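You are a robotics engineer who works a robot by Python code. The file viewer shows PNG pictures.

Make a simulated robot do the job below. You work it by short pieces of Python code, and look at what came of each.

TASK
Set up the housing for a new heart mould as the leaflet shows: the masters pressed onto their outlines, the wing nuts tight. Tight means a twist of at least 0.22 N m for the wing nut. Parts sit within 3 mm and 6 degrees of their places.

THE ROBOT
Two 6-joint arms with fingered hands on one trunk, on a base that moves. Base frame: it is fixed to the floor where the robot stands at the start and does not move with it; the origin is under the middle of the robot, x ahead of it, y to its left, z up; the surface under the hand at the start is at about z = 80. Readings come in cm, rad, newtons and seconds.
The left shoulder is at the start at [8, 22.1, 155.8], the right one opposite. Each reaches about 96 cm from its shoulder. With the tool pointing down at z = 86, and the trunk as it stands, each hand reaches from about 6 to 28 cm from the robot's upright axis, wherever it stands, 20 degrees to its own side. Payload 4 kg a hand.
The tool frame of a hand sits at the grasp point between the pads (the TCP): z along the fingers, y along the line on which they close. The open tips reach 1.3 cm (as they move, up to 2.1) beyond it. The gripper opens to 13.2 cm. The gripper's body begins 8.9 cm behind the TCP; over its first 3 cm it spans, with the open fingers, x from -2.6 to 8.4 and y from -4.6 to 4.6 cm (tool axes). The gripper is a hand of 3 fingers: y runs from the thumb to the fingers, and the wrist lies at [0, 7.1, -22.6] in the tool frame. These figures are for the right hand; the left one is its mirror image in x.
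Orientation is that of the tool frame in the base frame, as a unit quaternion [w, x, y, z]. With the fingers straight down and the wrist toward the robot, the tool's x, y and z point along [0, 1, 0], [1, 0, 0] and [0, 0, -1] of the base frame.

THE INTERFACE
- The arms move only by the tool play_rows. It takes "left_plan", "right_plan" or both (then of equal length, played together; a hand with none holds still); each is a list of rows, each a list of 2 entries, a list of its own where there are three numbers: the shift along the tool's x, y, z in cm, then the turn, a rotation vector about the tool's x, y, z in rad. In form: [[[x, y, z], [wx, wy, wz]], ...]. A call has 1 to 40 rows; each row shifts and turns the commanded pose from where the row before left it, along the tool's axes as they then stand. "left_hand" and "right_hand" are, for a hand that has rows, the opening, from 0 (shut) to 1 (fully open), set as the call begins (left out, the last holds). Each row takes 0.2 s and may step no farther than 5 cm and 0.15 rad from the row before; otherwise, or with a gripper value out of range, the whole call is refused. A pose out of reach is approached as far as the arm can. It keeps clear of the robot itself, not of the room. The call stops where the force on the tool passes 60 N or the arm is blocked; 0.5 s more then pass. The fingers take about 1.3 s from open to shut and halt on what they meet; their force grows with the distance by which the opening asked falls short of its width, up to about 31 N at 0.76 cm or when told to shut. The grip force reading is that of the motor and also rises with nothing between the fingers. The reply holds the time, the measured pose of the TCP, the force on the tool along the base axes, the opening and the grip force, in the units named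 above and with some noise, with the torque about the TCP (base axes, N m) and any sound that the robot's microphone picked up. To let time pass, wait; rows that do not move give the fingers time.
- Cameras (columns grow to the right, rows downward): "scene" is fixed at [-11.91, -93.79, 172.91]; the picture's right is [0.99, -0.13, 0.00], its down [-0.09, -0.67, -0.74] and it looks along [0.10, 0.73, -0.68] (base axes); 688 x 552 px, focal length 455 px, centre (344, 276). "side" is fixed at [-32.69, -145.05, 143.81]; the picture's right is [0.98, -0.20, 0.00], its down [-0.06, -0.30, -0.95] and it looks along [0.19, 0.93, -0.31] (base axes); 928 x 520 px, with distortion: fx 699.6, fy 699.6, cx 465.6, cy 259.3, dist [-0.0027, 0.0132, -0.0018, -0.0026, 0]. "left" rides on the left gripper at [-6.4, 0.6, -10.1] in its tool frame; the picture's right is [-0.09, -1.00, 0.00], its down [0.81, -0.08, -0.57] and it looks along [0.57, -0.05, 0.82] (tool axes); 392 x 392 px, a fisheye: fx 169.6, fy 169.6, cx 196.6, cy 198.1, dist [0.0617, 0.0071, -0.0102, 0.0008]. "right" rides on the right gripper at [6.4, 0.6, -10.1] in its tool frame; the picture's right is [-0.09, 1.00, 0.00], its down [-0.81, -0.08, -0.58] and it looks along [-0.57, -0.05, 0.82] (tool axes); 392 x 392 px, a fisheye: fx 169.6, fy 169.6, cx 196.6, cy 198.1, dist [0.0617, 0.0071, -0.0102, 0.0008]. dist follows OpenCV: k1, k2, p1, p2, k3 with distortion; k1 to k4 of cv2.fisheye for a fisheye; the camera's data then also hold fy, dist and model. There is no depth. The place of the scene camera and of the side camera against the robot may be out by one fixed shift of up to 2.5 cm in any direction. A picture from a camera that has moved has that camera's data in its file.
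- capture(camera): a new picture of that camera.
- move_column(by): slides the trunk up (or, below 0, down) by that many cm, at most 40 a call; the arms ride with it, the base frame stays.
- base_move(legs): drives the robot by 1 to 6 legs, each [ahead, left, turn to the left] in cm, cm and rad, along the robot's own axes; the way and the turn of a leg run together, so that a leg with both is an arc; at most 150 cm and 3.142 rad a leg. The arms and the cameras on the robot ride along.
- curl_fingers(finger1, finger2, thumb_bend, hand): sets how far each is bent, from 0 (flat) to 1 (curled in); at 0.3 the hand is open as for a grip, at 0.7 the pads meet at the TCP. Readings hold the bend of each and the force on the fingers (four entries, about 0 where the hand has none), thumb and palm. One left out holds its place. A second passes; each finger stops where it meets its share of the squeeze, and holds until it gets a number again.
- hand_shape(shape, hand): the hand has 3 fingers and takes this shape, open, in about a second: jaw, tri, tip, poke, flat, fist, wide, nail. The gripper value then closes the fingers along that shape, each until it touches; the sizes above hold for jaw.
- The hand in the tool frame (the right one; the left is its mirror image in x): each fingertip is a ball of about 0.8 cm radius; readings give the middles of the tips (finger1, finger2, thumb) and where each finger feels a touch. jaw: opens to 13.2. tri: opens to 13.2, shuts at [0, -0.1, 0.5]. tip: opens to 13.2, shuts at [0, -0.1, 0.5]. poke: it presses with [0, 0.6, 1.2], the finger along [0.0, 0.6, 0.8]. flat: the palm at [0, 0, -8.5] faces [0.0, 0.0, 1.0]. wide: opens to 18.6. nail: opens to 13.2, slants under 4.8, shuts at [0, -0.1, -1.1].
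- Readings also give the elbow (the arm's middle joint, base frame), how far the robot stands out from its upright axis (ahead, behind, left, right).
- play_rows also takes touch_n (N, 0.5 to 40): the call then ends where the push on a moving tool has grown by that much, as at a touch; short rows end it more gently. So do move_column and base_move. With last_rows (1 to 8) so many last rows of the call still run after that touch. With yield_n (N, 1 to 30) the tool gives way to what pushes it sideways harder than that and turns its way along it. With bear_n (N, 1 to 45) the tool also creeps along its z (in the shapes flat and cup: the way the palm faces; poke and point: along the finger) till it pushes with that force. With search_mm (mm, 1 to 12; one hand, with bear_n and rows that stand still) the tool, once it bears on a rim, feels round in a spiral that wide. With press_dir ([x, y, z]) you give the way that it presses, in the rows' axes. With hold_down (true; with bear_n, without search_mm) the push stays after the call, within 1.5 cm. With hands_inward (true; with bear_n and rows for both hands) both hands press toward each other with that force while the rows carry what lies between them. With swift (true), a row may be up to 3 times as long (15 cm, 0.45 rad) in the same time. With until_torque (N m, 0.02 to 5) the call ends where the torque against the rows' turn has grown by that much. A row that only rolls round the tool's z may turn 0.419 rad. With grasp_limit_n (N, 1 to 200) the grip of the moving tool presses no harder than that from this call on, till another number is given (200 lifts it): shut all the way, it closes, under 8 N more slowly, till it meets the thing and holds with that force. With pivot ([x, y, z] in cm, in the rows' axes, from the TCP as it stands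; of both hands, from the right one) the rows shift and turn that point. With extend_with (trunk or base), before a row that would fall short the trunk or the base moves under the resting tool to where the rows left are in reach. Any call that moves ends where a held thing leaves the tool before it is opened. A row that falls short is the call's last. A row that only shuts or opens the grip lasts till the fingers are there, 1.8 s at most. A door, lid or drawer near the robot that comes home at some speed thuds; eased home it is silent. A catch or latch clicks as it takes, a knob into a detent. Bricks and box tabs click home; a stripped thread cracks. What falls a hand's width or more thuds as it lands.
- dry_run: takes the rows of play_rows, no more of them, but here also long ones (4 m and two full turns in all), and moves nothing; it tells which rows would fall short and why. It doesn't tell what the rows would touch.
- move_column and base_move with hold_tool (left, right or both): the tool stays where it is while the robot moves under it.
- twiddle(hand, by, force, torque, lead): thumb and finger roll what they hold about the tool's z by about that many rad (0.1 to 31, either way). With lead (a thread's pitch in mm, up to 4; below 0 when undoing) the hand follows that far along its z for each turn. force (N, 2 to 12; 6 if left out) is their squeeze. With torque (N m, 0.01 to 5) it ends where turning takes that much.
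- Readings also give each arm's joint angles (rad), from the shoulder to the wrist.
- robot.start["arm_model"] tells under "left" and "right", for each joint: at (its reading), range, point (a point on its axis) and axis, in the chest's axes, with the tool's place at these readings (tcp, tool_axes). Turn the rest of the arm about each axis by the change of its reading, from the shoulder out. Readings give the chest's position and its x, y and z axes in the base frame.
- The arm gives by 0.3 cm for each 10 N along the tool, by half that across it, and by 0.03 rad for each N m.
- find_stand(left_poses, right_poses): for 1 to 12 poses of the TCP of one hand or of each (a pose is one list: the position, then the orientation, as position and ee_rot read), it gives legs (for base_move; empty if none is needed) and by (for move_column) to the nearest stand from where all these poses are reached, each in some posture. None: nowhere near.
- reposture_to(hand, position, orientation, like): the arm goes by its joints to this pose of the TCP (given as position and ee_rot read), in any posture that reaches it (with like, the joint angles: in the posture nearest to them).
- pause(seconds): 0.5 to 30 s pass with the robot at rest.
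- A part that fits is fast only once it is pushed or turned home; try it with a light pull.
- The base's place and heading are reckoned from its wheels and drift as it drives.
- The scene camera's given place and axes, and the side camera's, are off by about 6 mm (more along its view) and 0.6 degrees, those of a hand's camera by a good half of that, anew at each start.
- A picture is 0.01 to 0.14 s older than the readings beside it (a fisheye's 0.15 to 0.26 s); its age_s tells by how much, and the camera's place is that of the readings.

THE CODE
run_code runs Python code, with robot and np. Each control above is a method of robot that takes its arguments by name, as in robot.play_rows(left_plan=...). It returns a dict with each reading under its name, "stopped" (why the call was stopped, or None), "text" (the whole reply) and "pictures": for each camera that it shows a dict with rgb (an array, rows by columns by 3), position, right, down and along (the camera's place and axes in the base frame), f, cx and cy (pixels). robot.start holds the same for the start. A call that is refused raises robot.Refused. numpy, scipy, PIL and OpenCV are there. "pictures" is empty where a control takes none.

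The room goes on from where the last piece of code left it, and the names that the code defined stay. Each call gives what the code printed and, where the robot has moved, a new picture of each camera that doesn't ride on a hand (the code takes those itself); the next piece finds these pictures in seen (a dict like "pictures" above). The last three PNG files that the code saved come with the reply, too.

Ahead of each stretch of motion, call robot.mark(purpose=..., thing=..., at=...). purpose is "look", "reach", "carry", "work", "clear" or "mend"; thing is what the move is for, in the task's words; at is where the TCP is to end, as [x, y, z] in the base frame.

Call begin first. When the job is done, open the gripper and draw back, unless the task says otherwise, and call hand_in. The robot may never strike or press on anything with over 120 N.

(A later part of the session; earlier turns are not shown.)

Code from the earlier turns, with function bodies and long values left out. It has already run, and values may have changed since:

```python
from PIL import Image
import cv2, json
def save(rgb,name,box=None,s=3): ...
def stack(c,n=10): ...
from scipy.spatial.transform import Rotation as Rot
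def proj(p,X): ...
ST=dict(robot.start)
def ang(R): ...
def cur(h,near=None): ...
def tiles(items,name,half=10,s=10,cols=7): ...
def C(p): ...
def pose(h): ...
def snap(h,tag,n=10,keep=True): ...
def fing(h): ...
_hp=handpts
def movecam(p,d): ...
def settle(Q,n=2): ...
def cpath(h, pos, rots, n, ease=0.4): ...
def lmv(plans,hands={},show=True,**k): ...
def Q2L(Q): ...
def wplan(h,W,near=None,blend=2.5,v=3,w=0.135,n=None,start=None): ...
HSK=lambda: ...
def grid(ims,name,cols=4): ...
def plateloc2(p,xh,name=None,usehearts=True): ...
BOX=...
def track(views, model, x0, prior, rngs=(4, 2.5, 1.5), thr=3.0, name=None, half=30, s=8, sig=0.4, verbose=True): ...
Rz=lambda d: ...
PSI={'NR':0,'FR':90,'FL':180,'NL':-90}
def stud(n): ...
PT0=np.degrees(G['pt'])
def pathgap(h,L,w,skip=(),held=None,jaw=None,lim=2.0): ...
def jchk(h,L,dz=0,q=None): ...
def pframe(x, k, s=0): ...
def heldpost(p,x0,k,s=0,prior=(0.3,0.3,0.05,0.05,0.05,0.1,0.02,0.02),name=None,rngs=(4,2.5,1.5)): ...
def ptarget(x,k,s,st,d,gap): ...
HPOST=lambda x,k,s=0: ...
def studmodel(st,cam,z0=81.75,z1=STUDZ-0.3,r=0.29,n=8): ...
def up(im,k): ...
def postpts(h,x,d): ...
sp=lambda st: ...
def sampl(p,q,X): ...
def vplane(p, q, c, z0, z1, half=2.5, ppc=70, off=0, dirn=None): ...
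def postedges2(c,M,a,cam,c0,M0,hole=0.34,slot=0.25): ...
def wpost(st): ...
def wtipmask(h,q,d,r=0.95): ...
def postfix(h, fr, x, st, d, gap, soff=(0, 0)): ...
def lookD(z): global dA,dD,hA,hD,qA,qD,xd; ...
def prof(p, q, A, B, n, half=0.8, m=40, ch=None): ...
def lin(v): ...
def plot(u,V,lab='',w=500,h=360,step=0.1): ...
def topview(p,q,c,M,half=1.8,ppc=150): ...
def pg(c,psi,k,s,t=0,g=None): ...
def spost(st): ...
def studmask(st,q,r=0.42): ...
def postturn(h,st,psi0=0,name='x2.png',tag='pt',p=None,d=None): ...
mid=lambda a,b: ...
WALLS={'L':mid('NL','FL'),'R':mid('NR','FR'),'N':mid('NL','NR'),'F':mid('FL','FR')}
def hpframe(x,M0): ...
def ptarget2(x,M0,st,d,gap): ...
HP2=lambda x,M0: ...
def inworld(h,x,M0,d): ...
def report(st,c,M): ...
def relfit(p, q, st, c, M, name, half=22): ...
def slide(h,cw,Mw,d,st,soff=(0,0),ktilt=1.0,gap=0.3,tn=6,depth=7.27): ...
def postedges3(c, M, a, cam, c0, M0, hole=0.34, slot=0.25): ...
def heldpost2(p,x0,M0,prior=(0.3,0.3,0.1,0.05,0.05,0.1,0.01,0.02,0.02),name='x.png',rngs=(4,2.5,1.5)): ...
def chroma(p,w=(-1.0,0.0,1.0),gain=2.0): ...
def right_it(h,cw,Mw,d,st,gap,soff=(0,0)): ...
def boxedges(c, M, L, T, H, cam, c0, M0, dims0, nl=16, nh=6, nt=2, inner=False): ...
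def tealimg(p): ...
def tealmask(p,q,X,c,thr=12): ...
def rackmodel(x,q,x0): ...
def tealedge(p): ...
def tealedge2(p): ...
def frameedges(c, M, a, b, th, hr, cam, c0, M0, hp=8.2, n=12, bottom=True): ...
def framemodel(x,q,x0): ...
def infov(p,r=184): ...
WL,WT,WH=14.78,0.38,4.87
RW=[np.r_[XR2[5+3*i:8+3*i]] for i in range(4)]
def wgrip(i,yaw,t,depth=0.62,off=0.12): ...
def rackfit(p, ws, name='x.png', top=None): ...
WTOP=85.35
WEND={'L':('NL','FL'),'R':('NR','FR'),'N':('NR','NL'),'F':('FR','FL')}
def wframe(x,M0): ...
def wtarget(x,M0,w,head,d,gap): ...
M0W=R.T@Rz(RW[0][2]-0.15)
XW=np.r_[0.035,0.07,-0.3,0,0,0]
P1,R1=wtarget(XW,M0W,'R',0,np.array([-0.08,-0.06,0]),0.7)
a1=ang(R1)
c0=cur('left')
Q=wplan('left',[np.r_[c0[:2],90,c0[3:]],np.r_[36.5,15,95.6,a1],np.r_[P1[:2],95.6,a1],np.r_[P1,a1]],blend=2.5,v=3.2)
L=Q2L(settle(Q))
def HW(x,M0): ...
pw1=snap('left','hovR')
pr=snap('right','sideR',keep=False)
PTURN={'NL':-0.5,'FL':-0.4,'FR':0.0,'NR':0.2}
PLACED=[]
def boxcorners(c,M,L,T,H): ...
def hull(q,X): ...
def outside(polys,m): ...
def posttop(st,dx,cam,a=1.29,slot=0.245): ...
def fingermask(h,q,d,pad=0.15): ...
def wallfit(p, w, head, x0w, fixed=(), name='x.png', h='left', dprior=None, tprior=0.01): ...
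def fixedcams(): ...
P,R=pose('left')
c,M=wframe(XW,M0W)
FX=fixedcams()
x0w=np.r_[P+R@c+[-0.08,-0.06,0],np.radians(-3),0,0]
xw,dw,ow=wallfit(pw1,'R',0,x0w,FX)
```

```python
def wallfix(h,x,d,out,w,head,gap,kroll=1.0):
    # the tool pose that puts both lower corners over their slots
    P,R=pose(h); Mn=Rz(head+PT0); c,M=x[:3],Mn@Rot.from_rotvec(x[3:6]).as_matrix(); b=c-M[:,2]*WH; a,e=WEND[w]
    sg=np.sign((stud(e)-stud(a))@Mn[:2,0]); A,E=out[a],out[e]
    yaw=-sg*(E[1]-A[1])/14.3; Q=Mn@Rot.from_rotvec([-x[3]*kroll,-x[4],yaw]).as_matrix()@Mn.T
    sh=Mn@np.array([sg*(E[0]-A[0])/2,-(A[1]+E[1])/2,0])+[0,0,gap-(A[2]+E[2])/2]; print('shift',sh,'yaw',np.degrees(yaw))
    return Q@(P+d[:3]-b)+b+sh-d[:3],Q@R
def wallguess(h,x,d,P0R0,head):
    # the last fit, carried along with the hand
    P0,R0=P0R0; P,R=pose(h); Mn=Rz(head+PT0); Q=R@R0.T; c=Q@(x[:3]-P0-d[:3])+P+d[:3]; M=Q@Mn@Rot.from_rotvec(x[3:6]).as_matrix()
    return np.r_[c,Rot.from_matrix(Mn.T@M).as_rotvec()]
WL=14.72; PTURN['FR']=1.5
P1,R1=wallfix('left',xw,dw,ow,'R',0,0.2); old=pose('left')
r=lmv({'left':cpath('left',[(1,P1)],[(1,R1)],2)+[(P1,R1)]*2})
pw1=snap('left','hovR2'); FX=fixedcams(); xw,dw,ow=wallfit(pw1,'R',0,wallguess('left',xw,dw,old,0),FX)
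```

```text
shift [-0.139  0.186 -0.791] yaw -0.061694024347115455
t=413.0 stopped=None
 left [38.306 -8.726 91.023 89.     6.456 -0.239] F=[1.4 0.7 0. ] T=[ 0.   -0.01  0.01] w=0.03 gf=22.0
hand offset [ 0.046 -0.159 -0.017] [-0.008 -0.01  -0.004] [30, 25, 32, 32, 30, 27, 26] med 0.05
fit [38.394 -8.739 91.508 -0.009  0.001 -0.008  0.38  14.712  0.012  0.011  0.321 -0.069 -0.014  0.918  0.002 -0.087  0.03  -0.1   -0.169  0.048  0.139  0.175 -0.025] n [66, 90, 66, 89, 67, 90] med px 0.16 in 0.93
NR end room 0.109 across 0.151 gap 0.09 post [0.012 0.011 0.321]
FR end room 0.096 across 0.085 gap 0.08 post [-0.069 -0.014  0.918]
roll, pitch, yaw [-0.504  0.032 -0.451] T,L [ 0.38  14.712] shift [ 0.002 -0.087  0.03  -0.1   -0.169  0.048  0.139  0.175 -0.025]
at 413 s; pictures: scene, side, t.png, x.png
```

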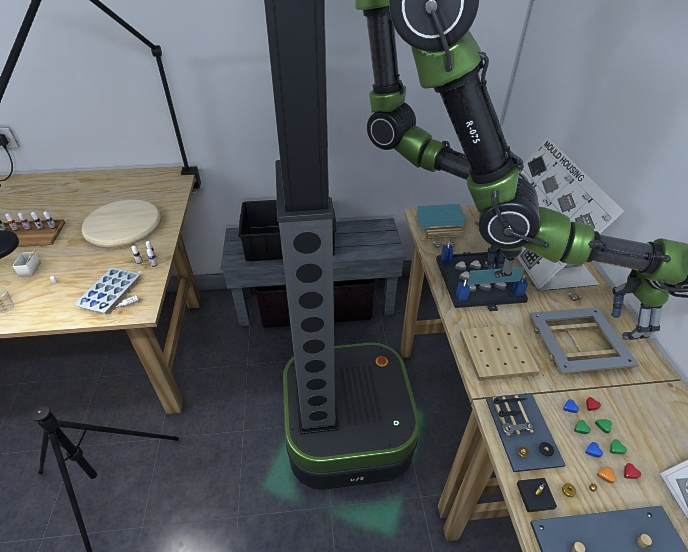

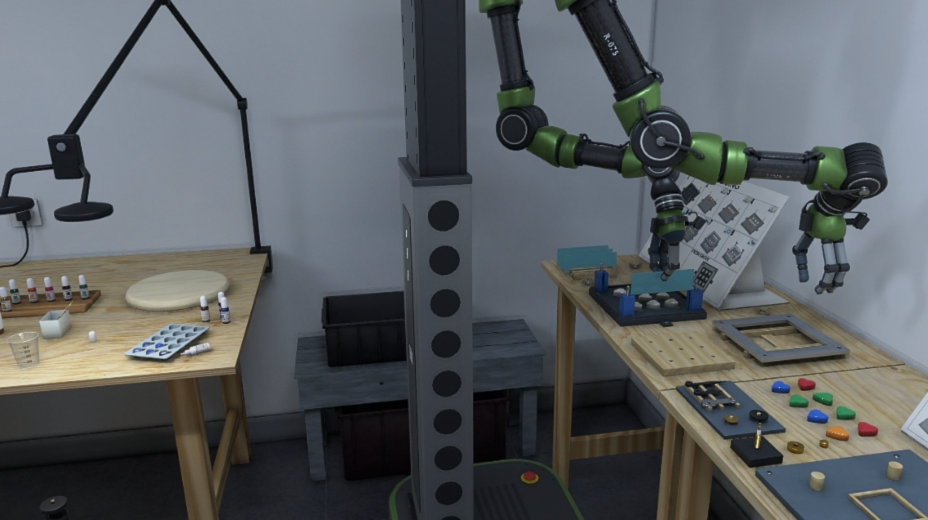

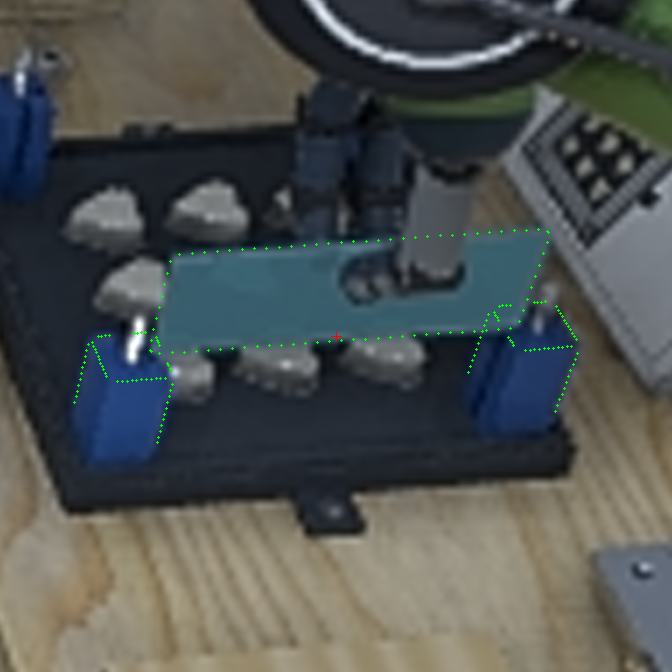

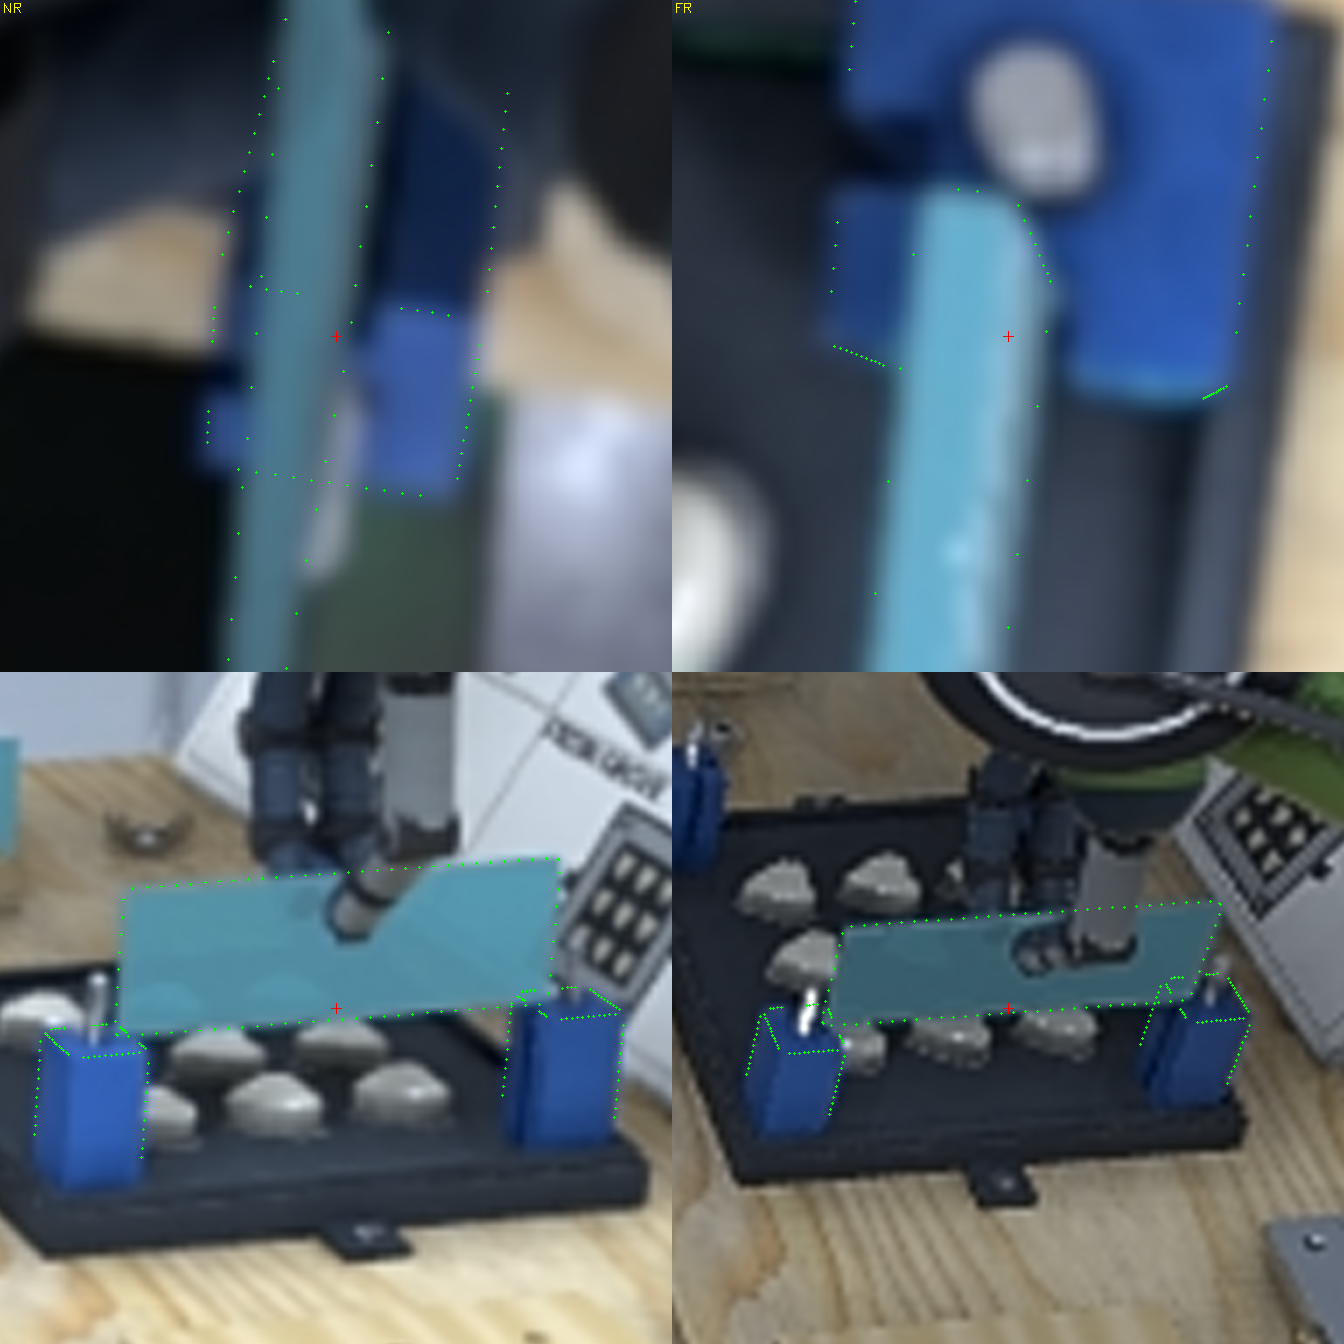

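```python
ow['NR'][1]=0.165; ow['FR'][1]=0.088
P1,R1=wallfix('left',xw,dw,ow,'R',0,0.085,kroll=0); old=pose('left')
r=lmv({'left':[(P1,R1)]*3})
pw1=snap('left','hovR3'); FX=fixedcams(); xw,dw,ow=wallfit(pw1,'R',0,wallguess('left',xw,dw,old,0),FX)
```

```text
shift [-0.009 -0.126 -0.003] yaw 0.30851573583967407
t=413.7 stopped=None
 left [38.369 -8.821 90.998 89.133  6.488 -0.262] F=[ 0.2 -0.1  0.1] T=[-0.02  0.02 -0.01] w=0.04 gf=21.6
hand offset [ 0.015 -0.146 -0.01 ] [-0.007 -0.003 -0.017] [30, 25, 32, 32, 30, 27, 27] med 0.05
fit [38.41  -8.841 91.555 -0.007 -0.005 -0.007  0.38  14.718  0.016 -0.011  0.24  -0.057  0.009  1.392 -0.006 -0.068 -0.032 -0.095 -0.156  0.027  0.077  0.098  0.039] n [66, 92, 67, 89, 68, 88] med px 0.17 in 0.92
NR end room 0.149 across 0.076 gap 0.10 post [ 0.016 -0.011  0.24 ]
FR end room 0.056 across -0.020 gap 0.17 post [-0.057  0.009  1.392]
roll, pitch, yaw [-0.416 -0.309 -0.422] T,L [ 0.38  14.718] shift [-0.006 -0.068 -0.032 -0.095 -0.156  0.027  0.077  0.098  0.039]
at 414 s; pictures: scene, side, t.png, x.png
```

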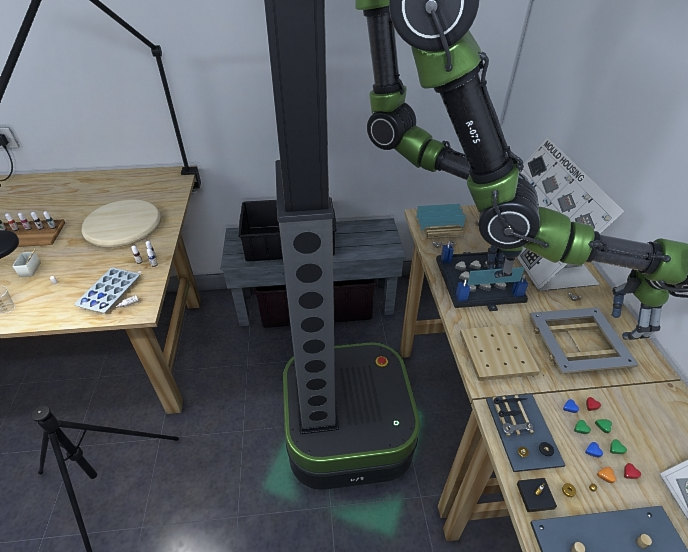

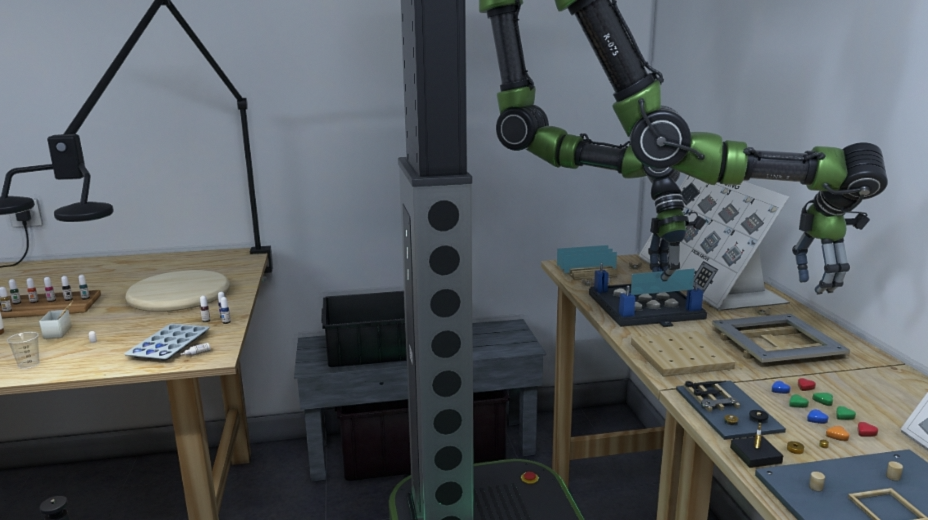

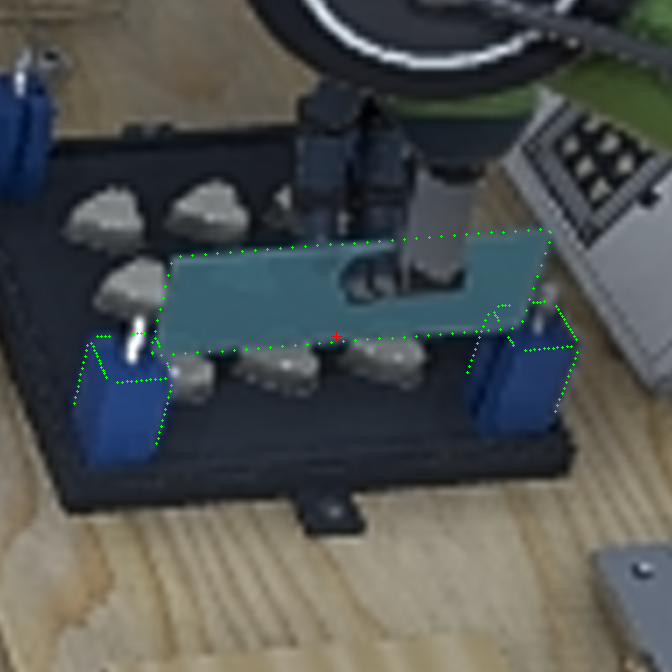

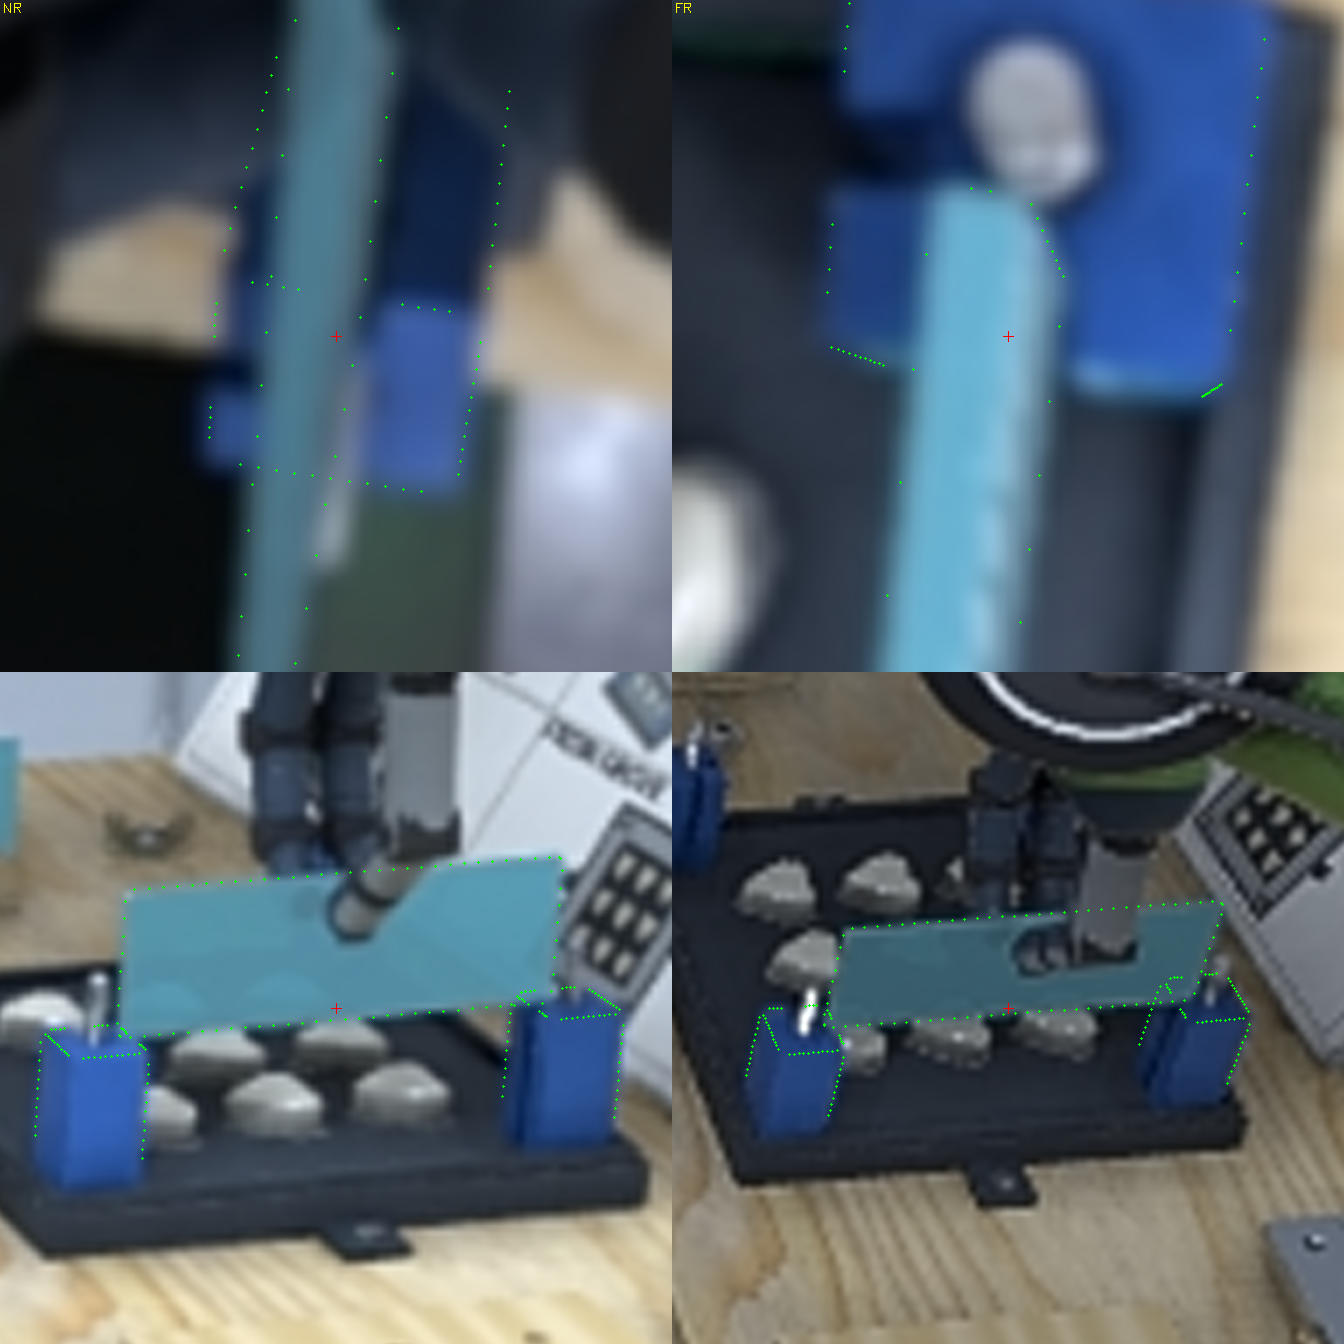

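```python
ow['NR'][1]=0.08; ow['FR'][1]=0.005; ow['FR'][0]=0.08; ow['NR'][0]=0.13; xw[4]=-0.002
def wallin(P1,R1,tn=3.5,gap=0.13):
    zs=[0,0.05]+[gap+z for z in(0,0.1,0.25,0.5,1.0,1.8,2.8,3.8,4.4,4.7,4.95,5.15,5.3)]
    L=[(P1-[0,0,z],R1) for z in zs]; r=lmv({'left':L},touch_n=tn); fing('left'); print('went down',P1[2]-pose('left')[0][2]); return r
P1,R1=wallfix('left',xw,dw,ow,'R',0,0.13,kroll=0); old=pose('left'); r=wallin(P1,R1)
```

```text
shift [-0.026 -0.042 -0.005] yaw 0.30050234010357857
t=417.9 stopped=stopped in row 15 (left hand): the force on the tool changed by as much as was asked; the commanded pose now lies on the row's line, as far along as the tool got
 left [38.401 -8.853 86.012 89.597  6.59  -0.21 ] F=[ 0.  -0.6  1.8] T=[0.01 0.02 0.  ] w=0.03 gf=21.8
 ff [10.3, 10.7, 0.0, 0.1, 21.0, 0.0] tips [[-1.17, 0.68, 0.48], [1.1, 0.69, 0.48], [0.02, -0.77, 0.24]] ['left_touch: [[-1.06, 0.22, 0.38], [1.2, 0.19, 0.4], [-0.02, -0.19, 0.37]]'] []
went down 4.98125501795171
at 418 s; pictures: scene, side
```

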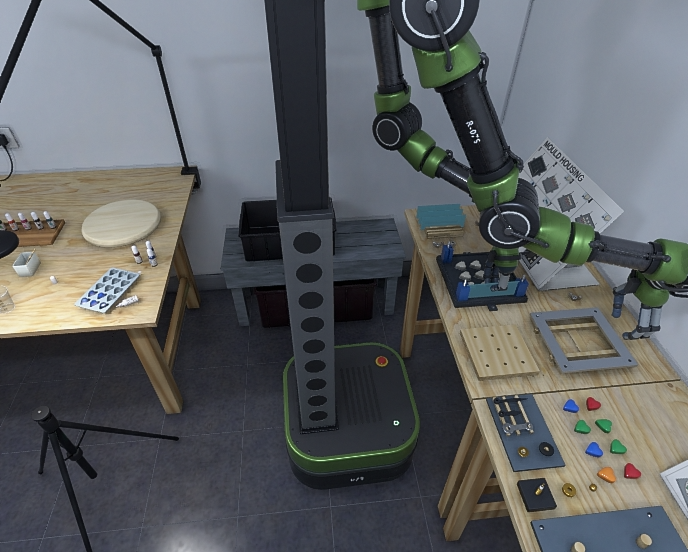

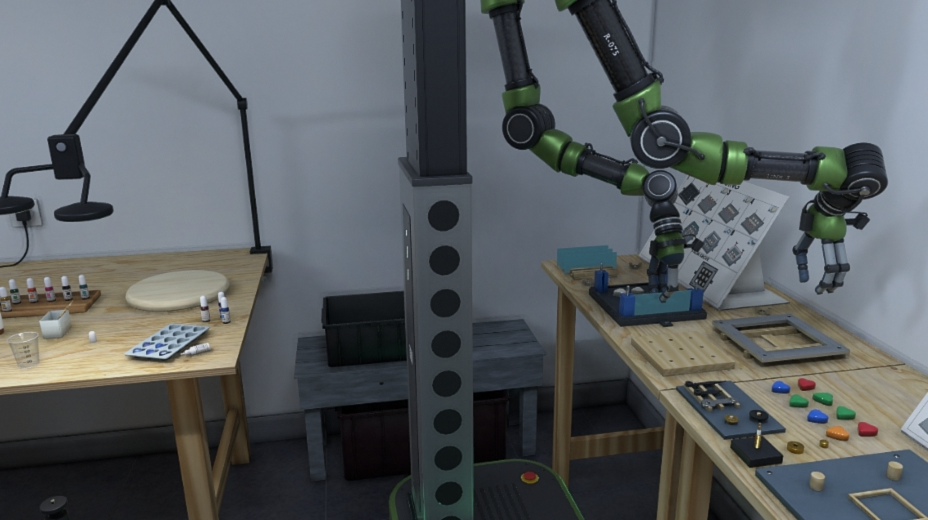

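```python
pw2=snap('left','inR'); save(pw2['rgb'],'x.png',(120,20,280,300),4)
PLACED.append('R'); BOX['wR']=(WALLS['R'],7.4,0.2,81.6,86.55,np.radians(PT0))
def towall(i,yaw,t,via,off=0.08):
    Pw,Rw=wgrip(i,yaw,t,depth=0.62,off=off); Pw=Pw+[0.1,0.05,0]; a=ang(Rw); c0=cur('left',a[0]); hov=np.r_[Pw+[0,0,2.0],a]
    Q=wplan('left',[np.r_[c0[:2],c0[2]+3.5,c0[3:]]]+via+[hov+[0,0,2,0,0,0],hov],blend=2.5,v=3.8); L=[pose('left')]+Q2L(Q)+[(hov[:3],Rw)]*2
    jchk('left',L); print(pathgap('left',L[3:],1.1,jaw=True,skip=('rack',))); return L,Pw,Rw
L,Pw,Rw=towall(1,90,6,[])
robot.mark(purpose='reach',thing='wall',at=Pw.tolist())
r=lmv({'left':L},{'left':1.1/13.2})
pH=snap('left','hovW2'); xr=rackfit(pH,[1,2,3],name='x2.png')
```

```text
left n 15 bad [] margins [1.151 0.898 0.883 2.265 0.401 0.91 ] end [ 0.278 -0.229  1.599  0.562 -1.573  1.211] dq 0.13
{}
t=422.0 stopped=None
 left [34.675 25.101 87.082 88.599  5.974 -0.035] F=[-0.1  0.2 -0.4] T=[ 0.01 -0.04 -0.01] w=1.14 gf=0.0
fit [ 0.154 -0.053 -0.024  0.112 -0.021  0.001  0.017] n [72] med px 0.17 in 0.99
at 422 s; pictures: scene, side, x.png, x2.png
```

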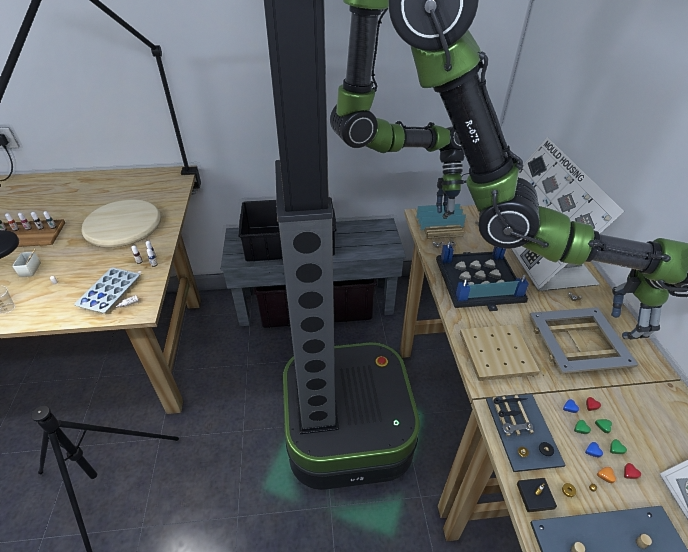

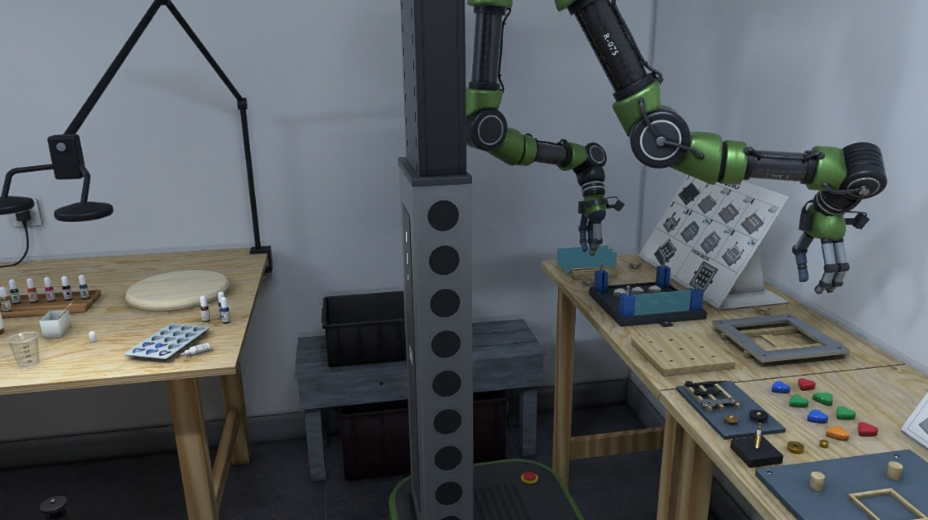

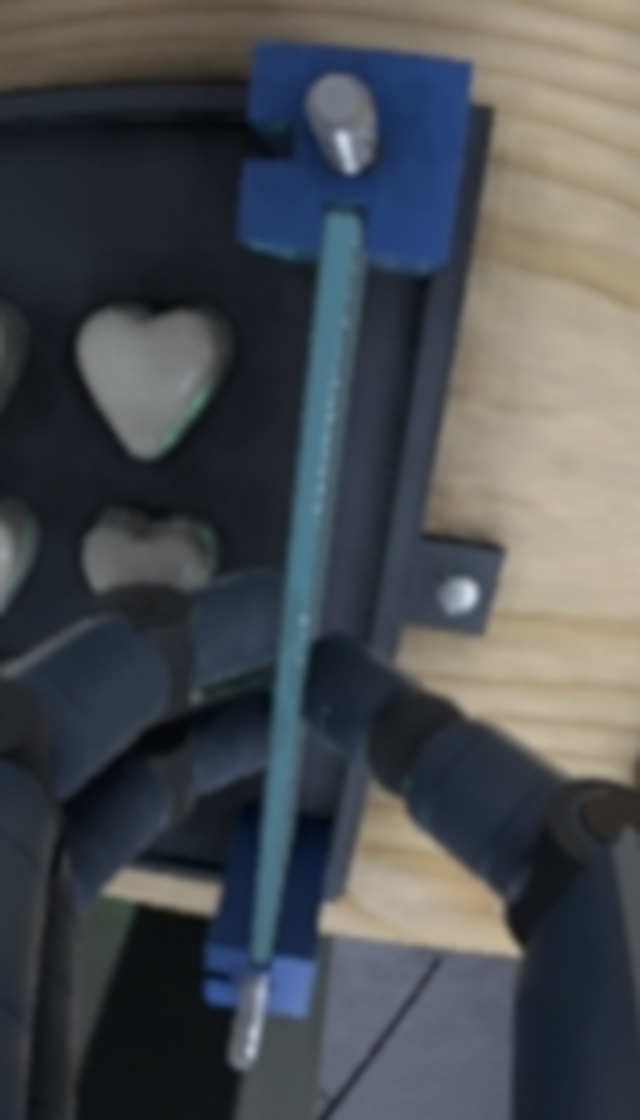

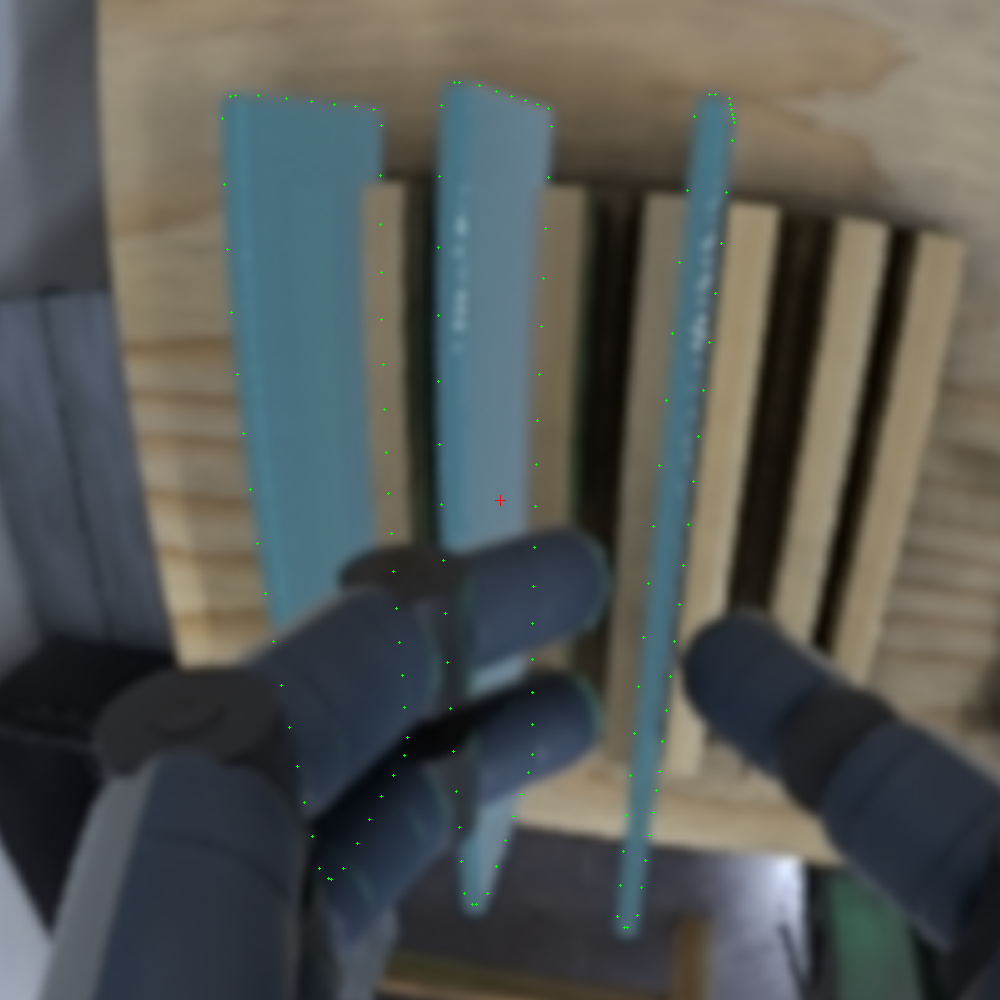

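```python
def takewall(i,j,xr,yaw,t,ws):
    Pw,Rw=wgrip(i,yaw,t,depth=0.8,off=0.06); Pw=Pw+[xr[0],xr[1]+xr[4+j],xr[2]*0.5]; print(Pw)
    r=lmv({'left':cpath('left',[(1,Pw)],[(1,Rw)],3)}); fing('left')
    P,R=pose('left'); r=lmv({'left':[(P+R[:,1]*0.09,R)]*4},{'left':0},grasp_limit_n=22); fing('left')
    p=snap('left','gripW',keep=False); x=rackfit(p,ws,name='x2.png'); P,R=pose('left'); c=R.T@(np.r_[RW[i][:2],WTOP]+x[:3]+[0,x[4+j],0]-P); print('wall top in tool',c)
    return np.r_[c,0,0,0],R.T@Rz(RW[i][2]+x[3])
XW,M0W=takewall(1,0,xr,90,6,[1,2,3])
```

```text
[34.832 24.922 84.979]
t=423.2 stopped=None
 left [34.832 24.927 84.86  88.578  5.992 -0.017] F=[-0.7  0.   0.5] T=[ 0.   -0.02  0.03] w=1.14 gf=0.0
 ff [0.0, 0.0, 0.0, 0.1, 0.0, 0.0] tips [[-1.19, 1.33, 0.59], [1.17, 1.32, 0.47], [0.01, -1.43, 0.34]] [] []
t=424.7 stopped=None
 left [34.859 24.975 84.797 88.59   5.999 -0.036] F=[ 1.1  0.3 -0.8] T=[ 0.02  0.   -0.02] w=0.24 gf=21.9
 ff [9.9, 9.6, 0.0, 0.0, 18.8, 0.0] tips [[-1.22, 0.71, 0.48], [1.23, 0.69, 0.48], [0.0, -0.84, 0.34]] ['left_touch: [[-1.24, 0.07, 0.45], [1.21, 0.1, 0.31], [0.06, -0.32, 0.32]]'] []
fit [ 0.057 -0.024  0.027 -0.076 -0.01   0.15  -0.006] n [63] med px 0.2 in 0.75
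wall top in tool [ 0.124  0.151 -0.568]
at 425 s; pictures: scene, side, x2.png
```

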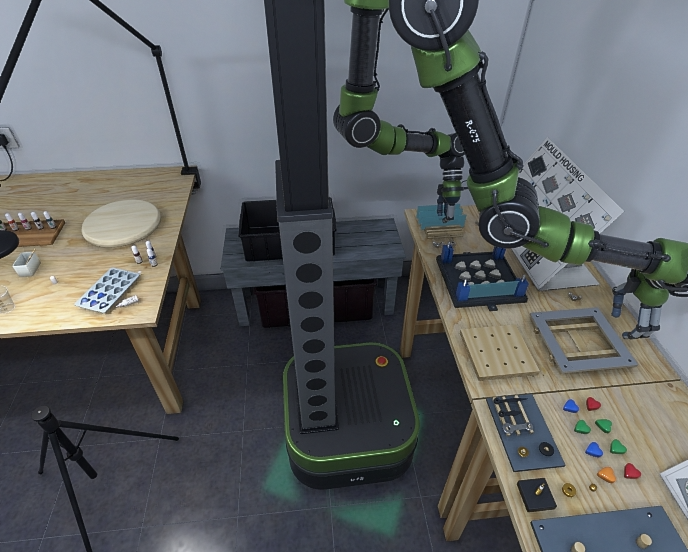

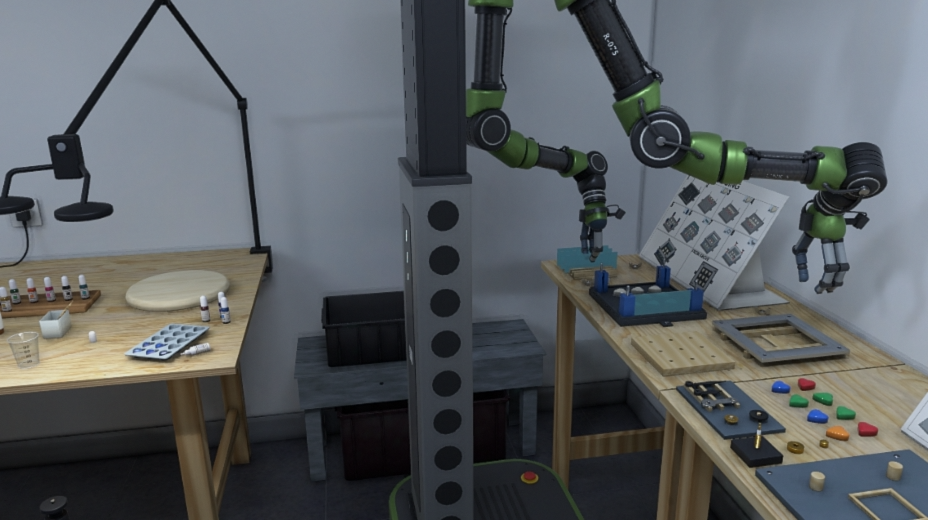

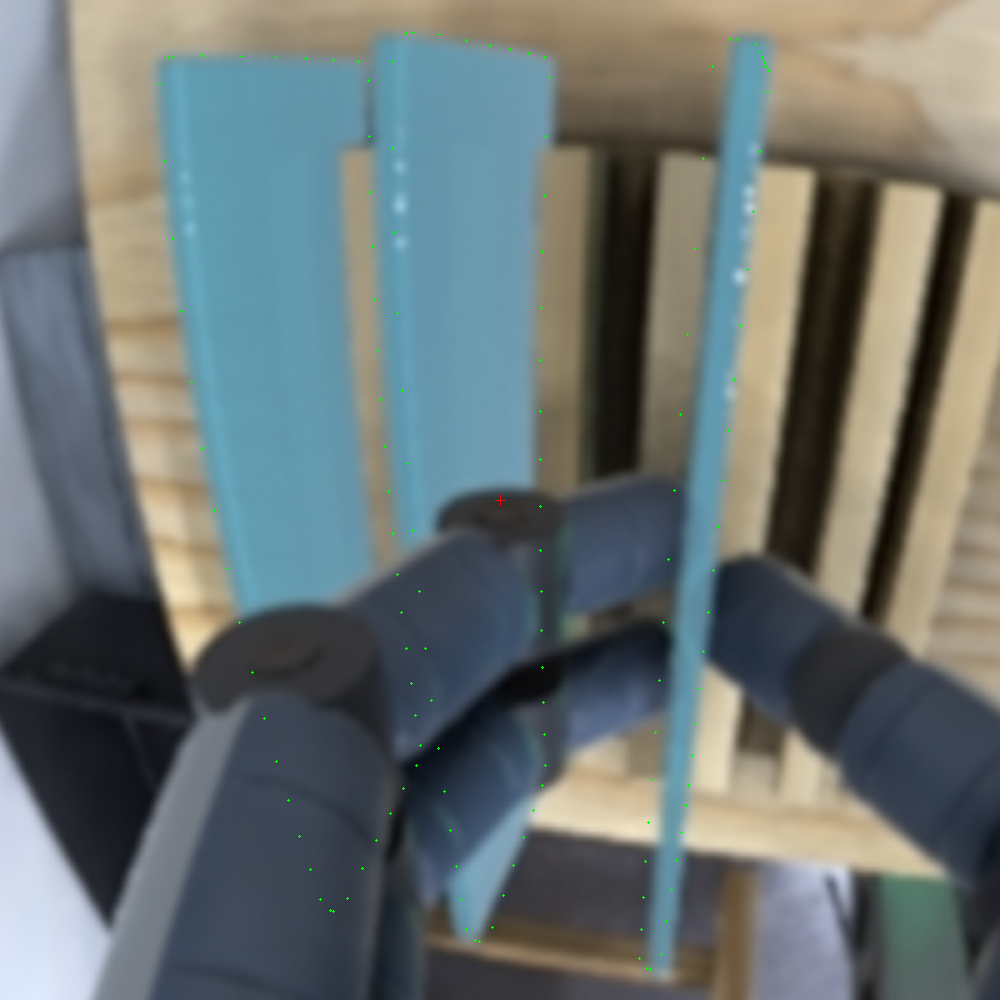

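```python
XW[:3]=[0.1,0.0,-0.62]
def carrywall(w,head,via=None,gap=0.5,d=(-0.06,-0.15,0)):
    P1,R1=wtarget(XW,M0W,w,head,np.array(d),gap); c0=cur('left'); a1=ang(R1); a1[0]+=360*np.round((c0[3]+head-a1[0])/360); print(P1,a1)
    Q=wplan('left',[np.r_[c0[:2],90,c0[3:]]]+(via(P1,a1) if via else [np.r_[(c0[0]+P1[0])/2,15.5,95.2,a1]])+[np.r_[P1[:2],95.2,a1],np.r_[P1,a1]],near=c0[3],blend=2.0,v=3.2); L=Q2L(settle(Q)); ok=jchk('left',L)
    g=pathgap('left',L[2:],0.3,held=HW(XW,M0W),jaw=True,skip=('rack',)); print(g); return L,P1,ok and min(g.values())>0.25
L,P1,ok=carrywall('L',0)
if ok:
    robot.mark(purpose='carry',thing='wall',at=[P1[0],P1[1],86.0])
    r=lmv({'left':L}); fing('left'); pw1=snap('left','hovL'); FX=fixedcams(); P,R=pose('left'); c,M=wframe(XW,M0W)
    xw,dw,ow=wallfit(pw1,'L',0,np.r_[P+R@c+[-0.06,-0.15,0],np.radians(-1),0,0],FX)
```

```text
[38.954  7.713 91.303] [88.765  5.999 -0.036]
left n 12 bad [] margins [1.565 0.894 0.725 2.269 0.381 1.196] end [-0.303 -0.137  1.641  0.583 -1.362  1.77 ] dq 0.1
{'rodNL': 0.6, 'rodFL': 0.5, 'pNL': 0.5, 'pFL': 0.5}
t=427.3 stopped=None
 left [38.932  7.688 91.328 88.679  6.023 -0.026] F=[ 0.4  0.  -0.2] T=[-0.02  0.02 -0.03] w=0.28 gf=21.9
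 ff [10.3, 10.3, 0.0, 0.1, 20.6, 0.0] tips [[-1.22, 0.71, 0.48], [1.23, 0.69, 0.48], [0.06, -0.8, 0.16]] ['left_touch: [[-1.21, 0.21, 0.41], [1.26, 0.21, 0.46], [0.02, -0.26, 0.29]]'] []
hand offset [-0.024 -0.095  0.153] [-0.016  0.007  0.008] [29, 31, 20, 25, 29, 31, 31, 22] med 0.06
fit [38.872  7.6   91.867 -0.019  0.008 -0.002  0.38  14.71   0.016 -0.015 -0.051 -0.017  0.017 -0.372 -0.006  0.006 -0.022  0.192  0.313 -0.227  0.005 -0.132  0.119] n [68, 92, 67, 86, 50, 87] med px 0.16 in 0.88
NL end room 0.167 across 0.038 gap 0.51 post [ 0.016 -0.015 -0.051]
FL end room 0.087 across -0.025 gap 0.39 post [-0.017  0.017 -0.372]
roll, pitch, yaw [-1.075  0.445 -0.095] T,L [ 0.38 14.71] shift [-0.006  0.006 -0.022  0.192  0.313 -0.227  0.005 -0.132  0.119]
at 427 s; pictures: scene, side, t.png, x.png
```

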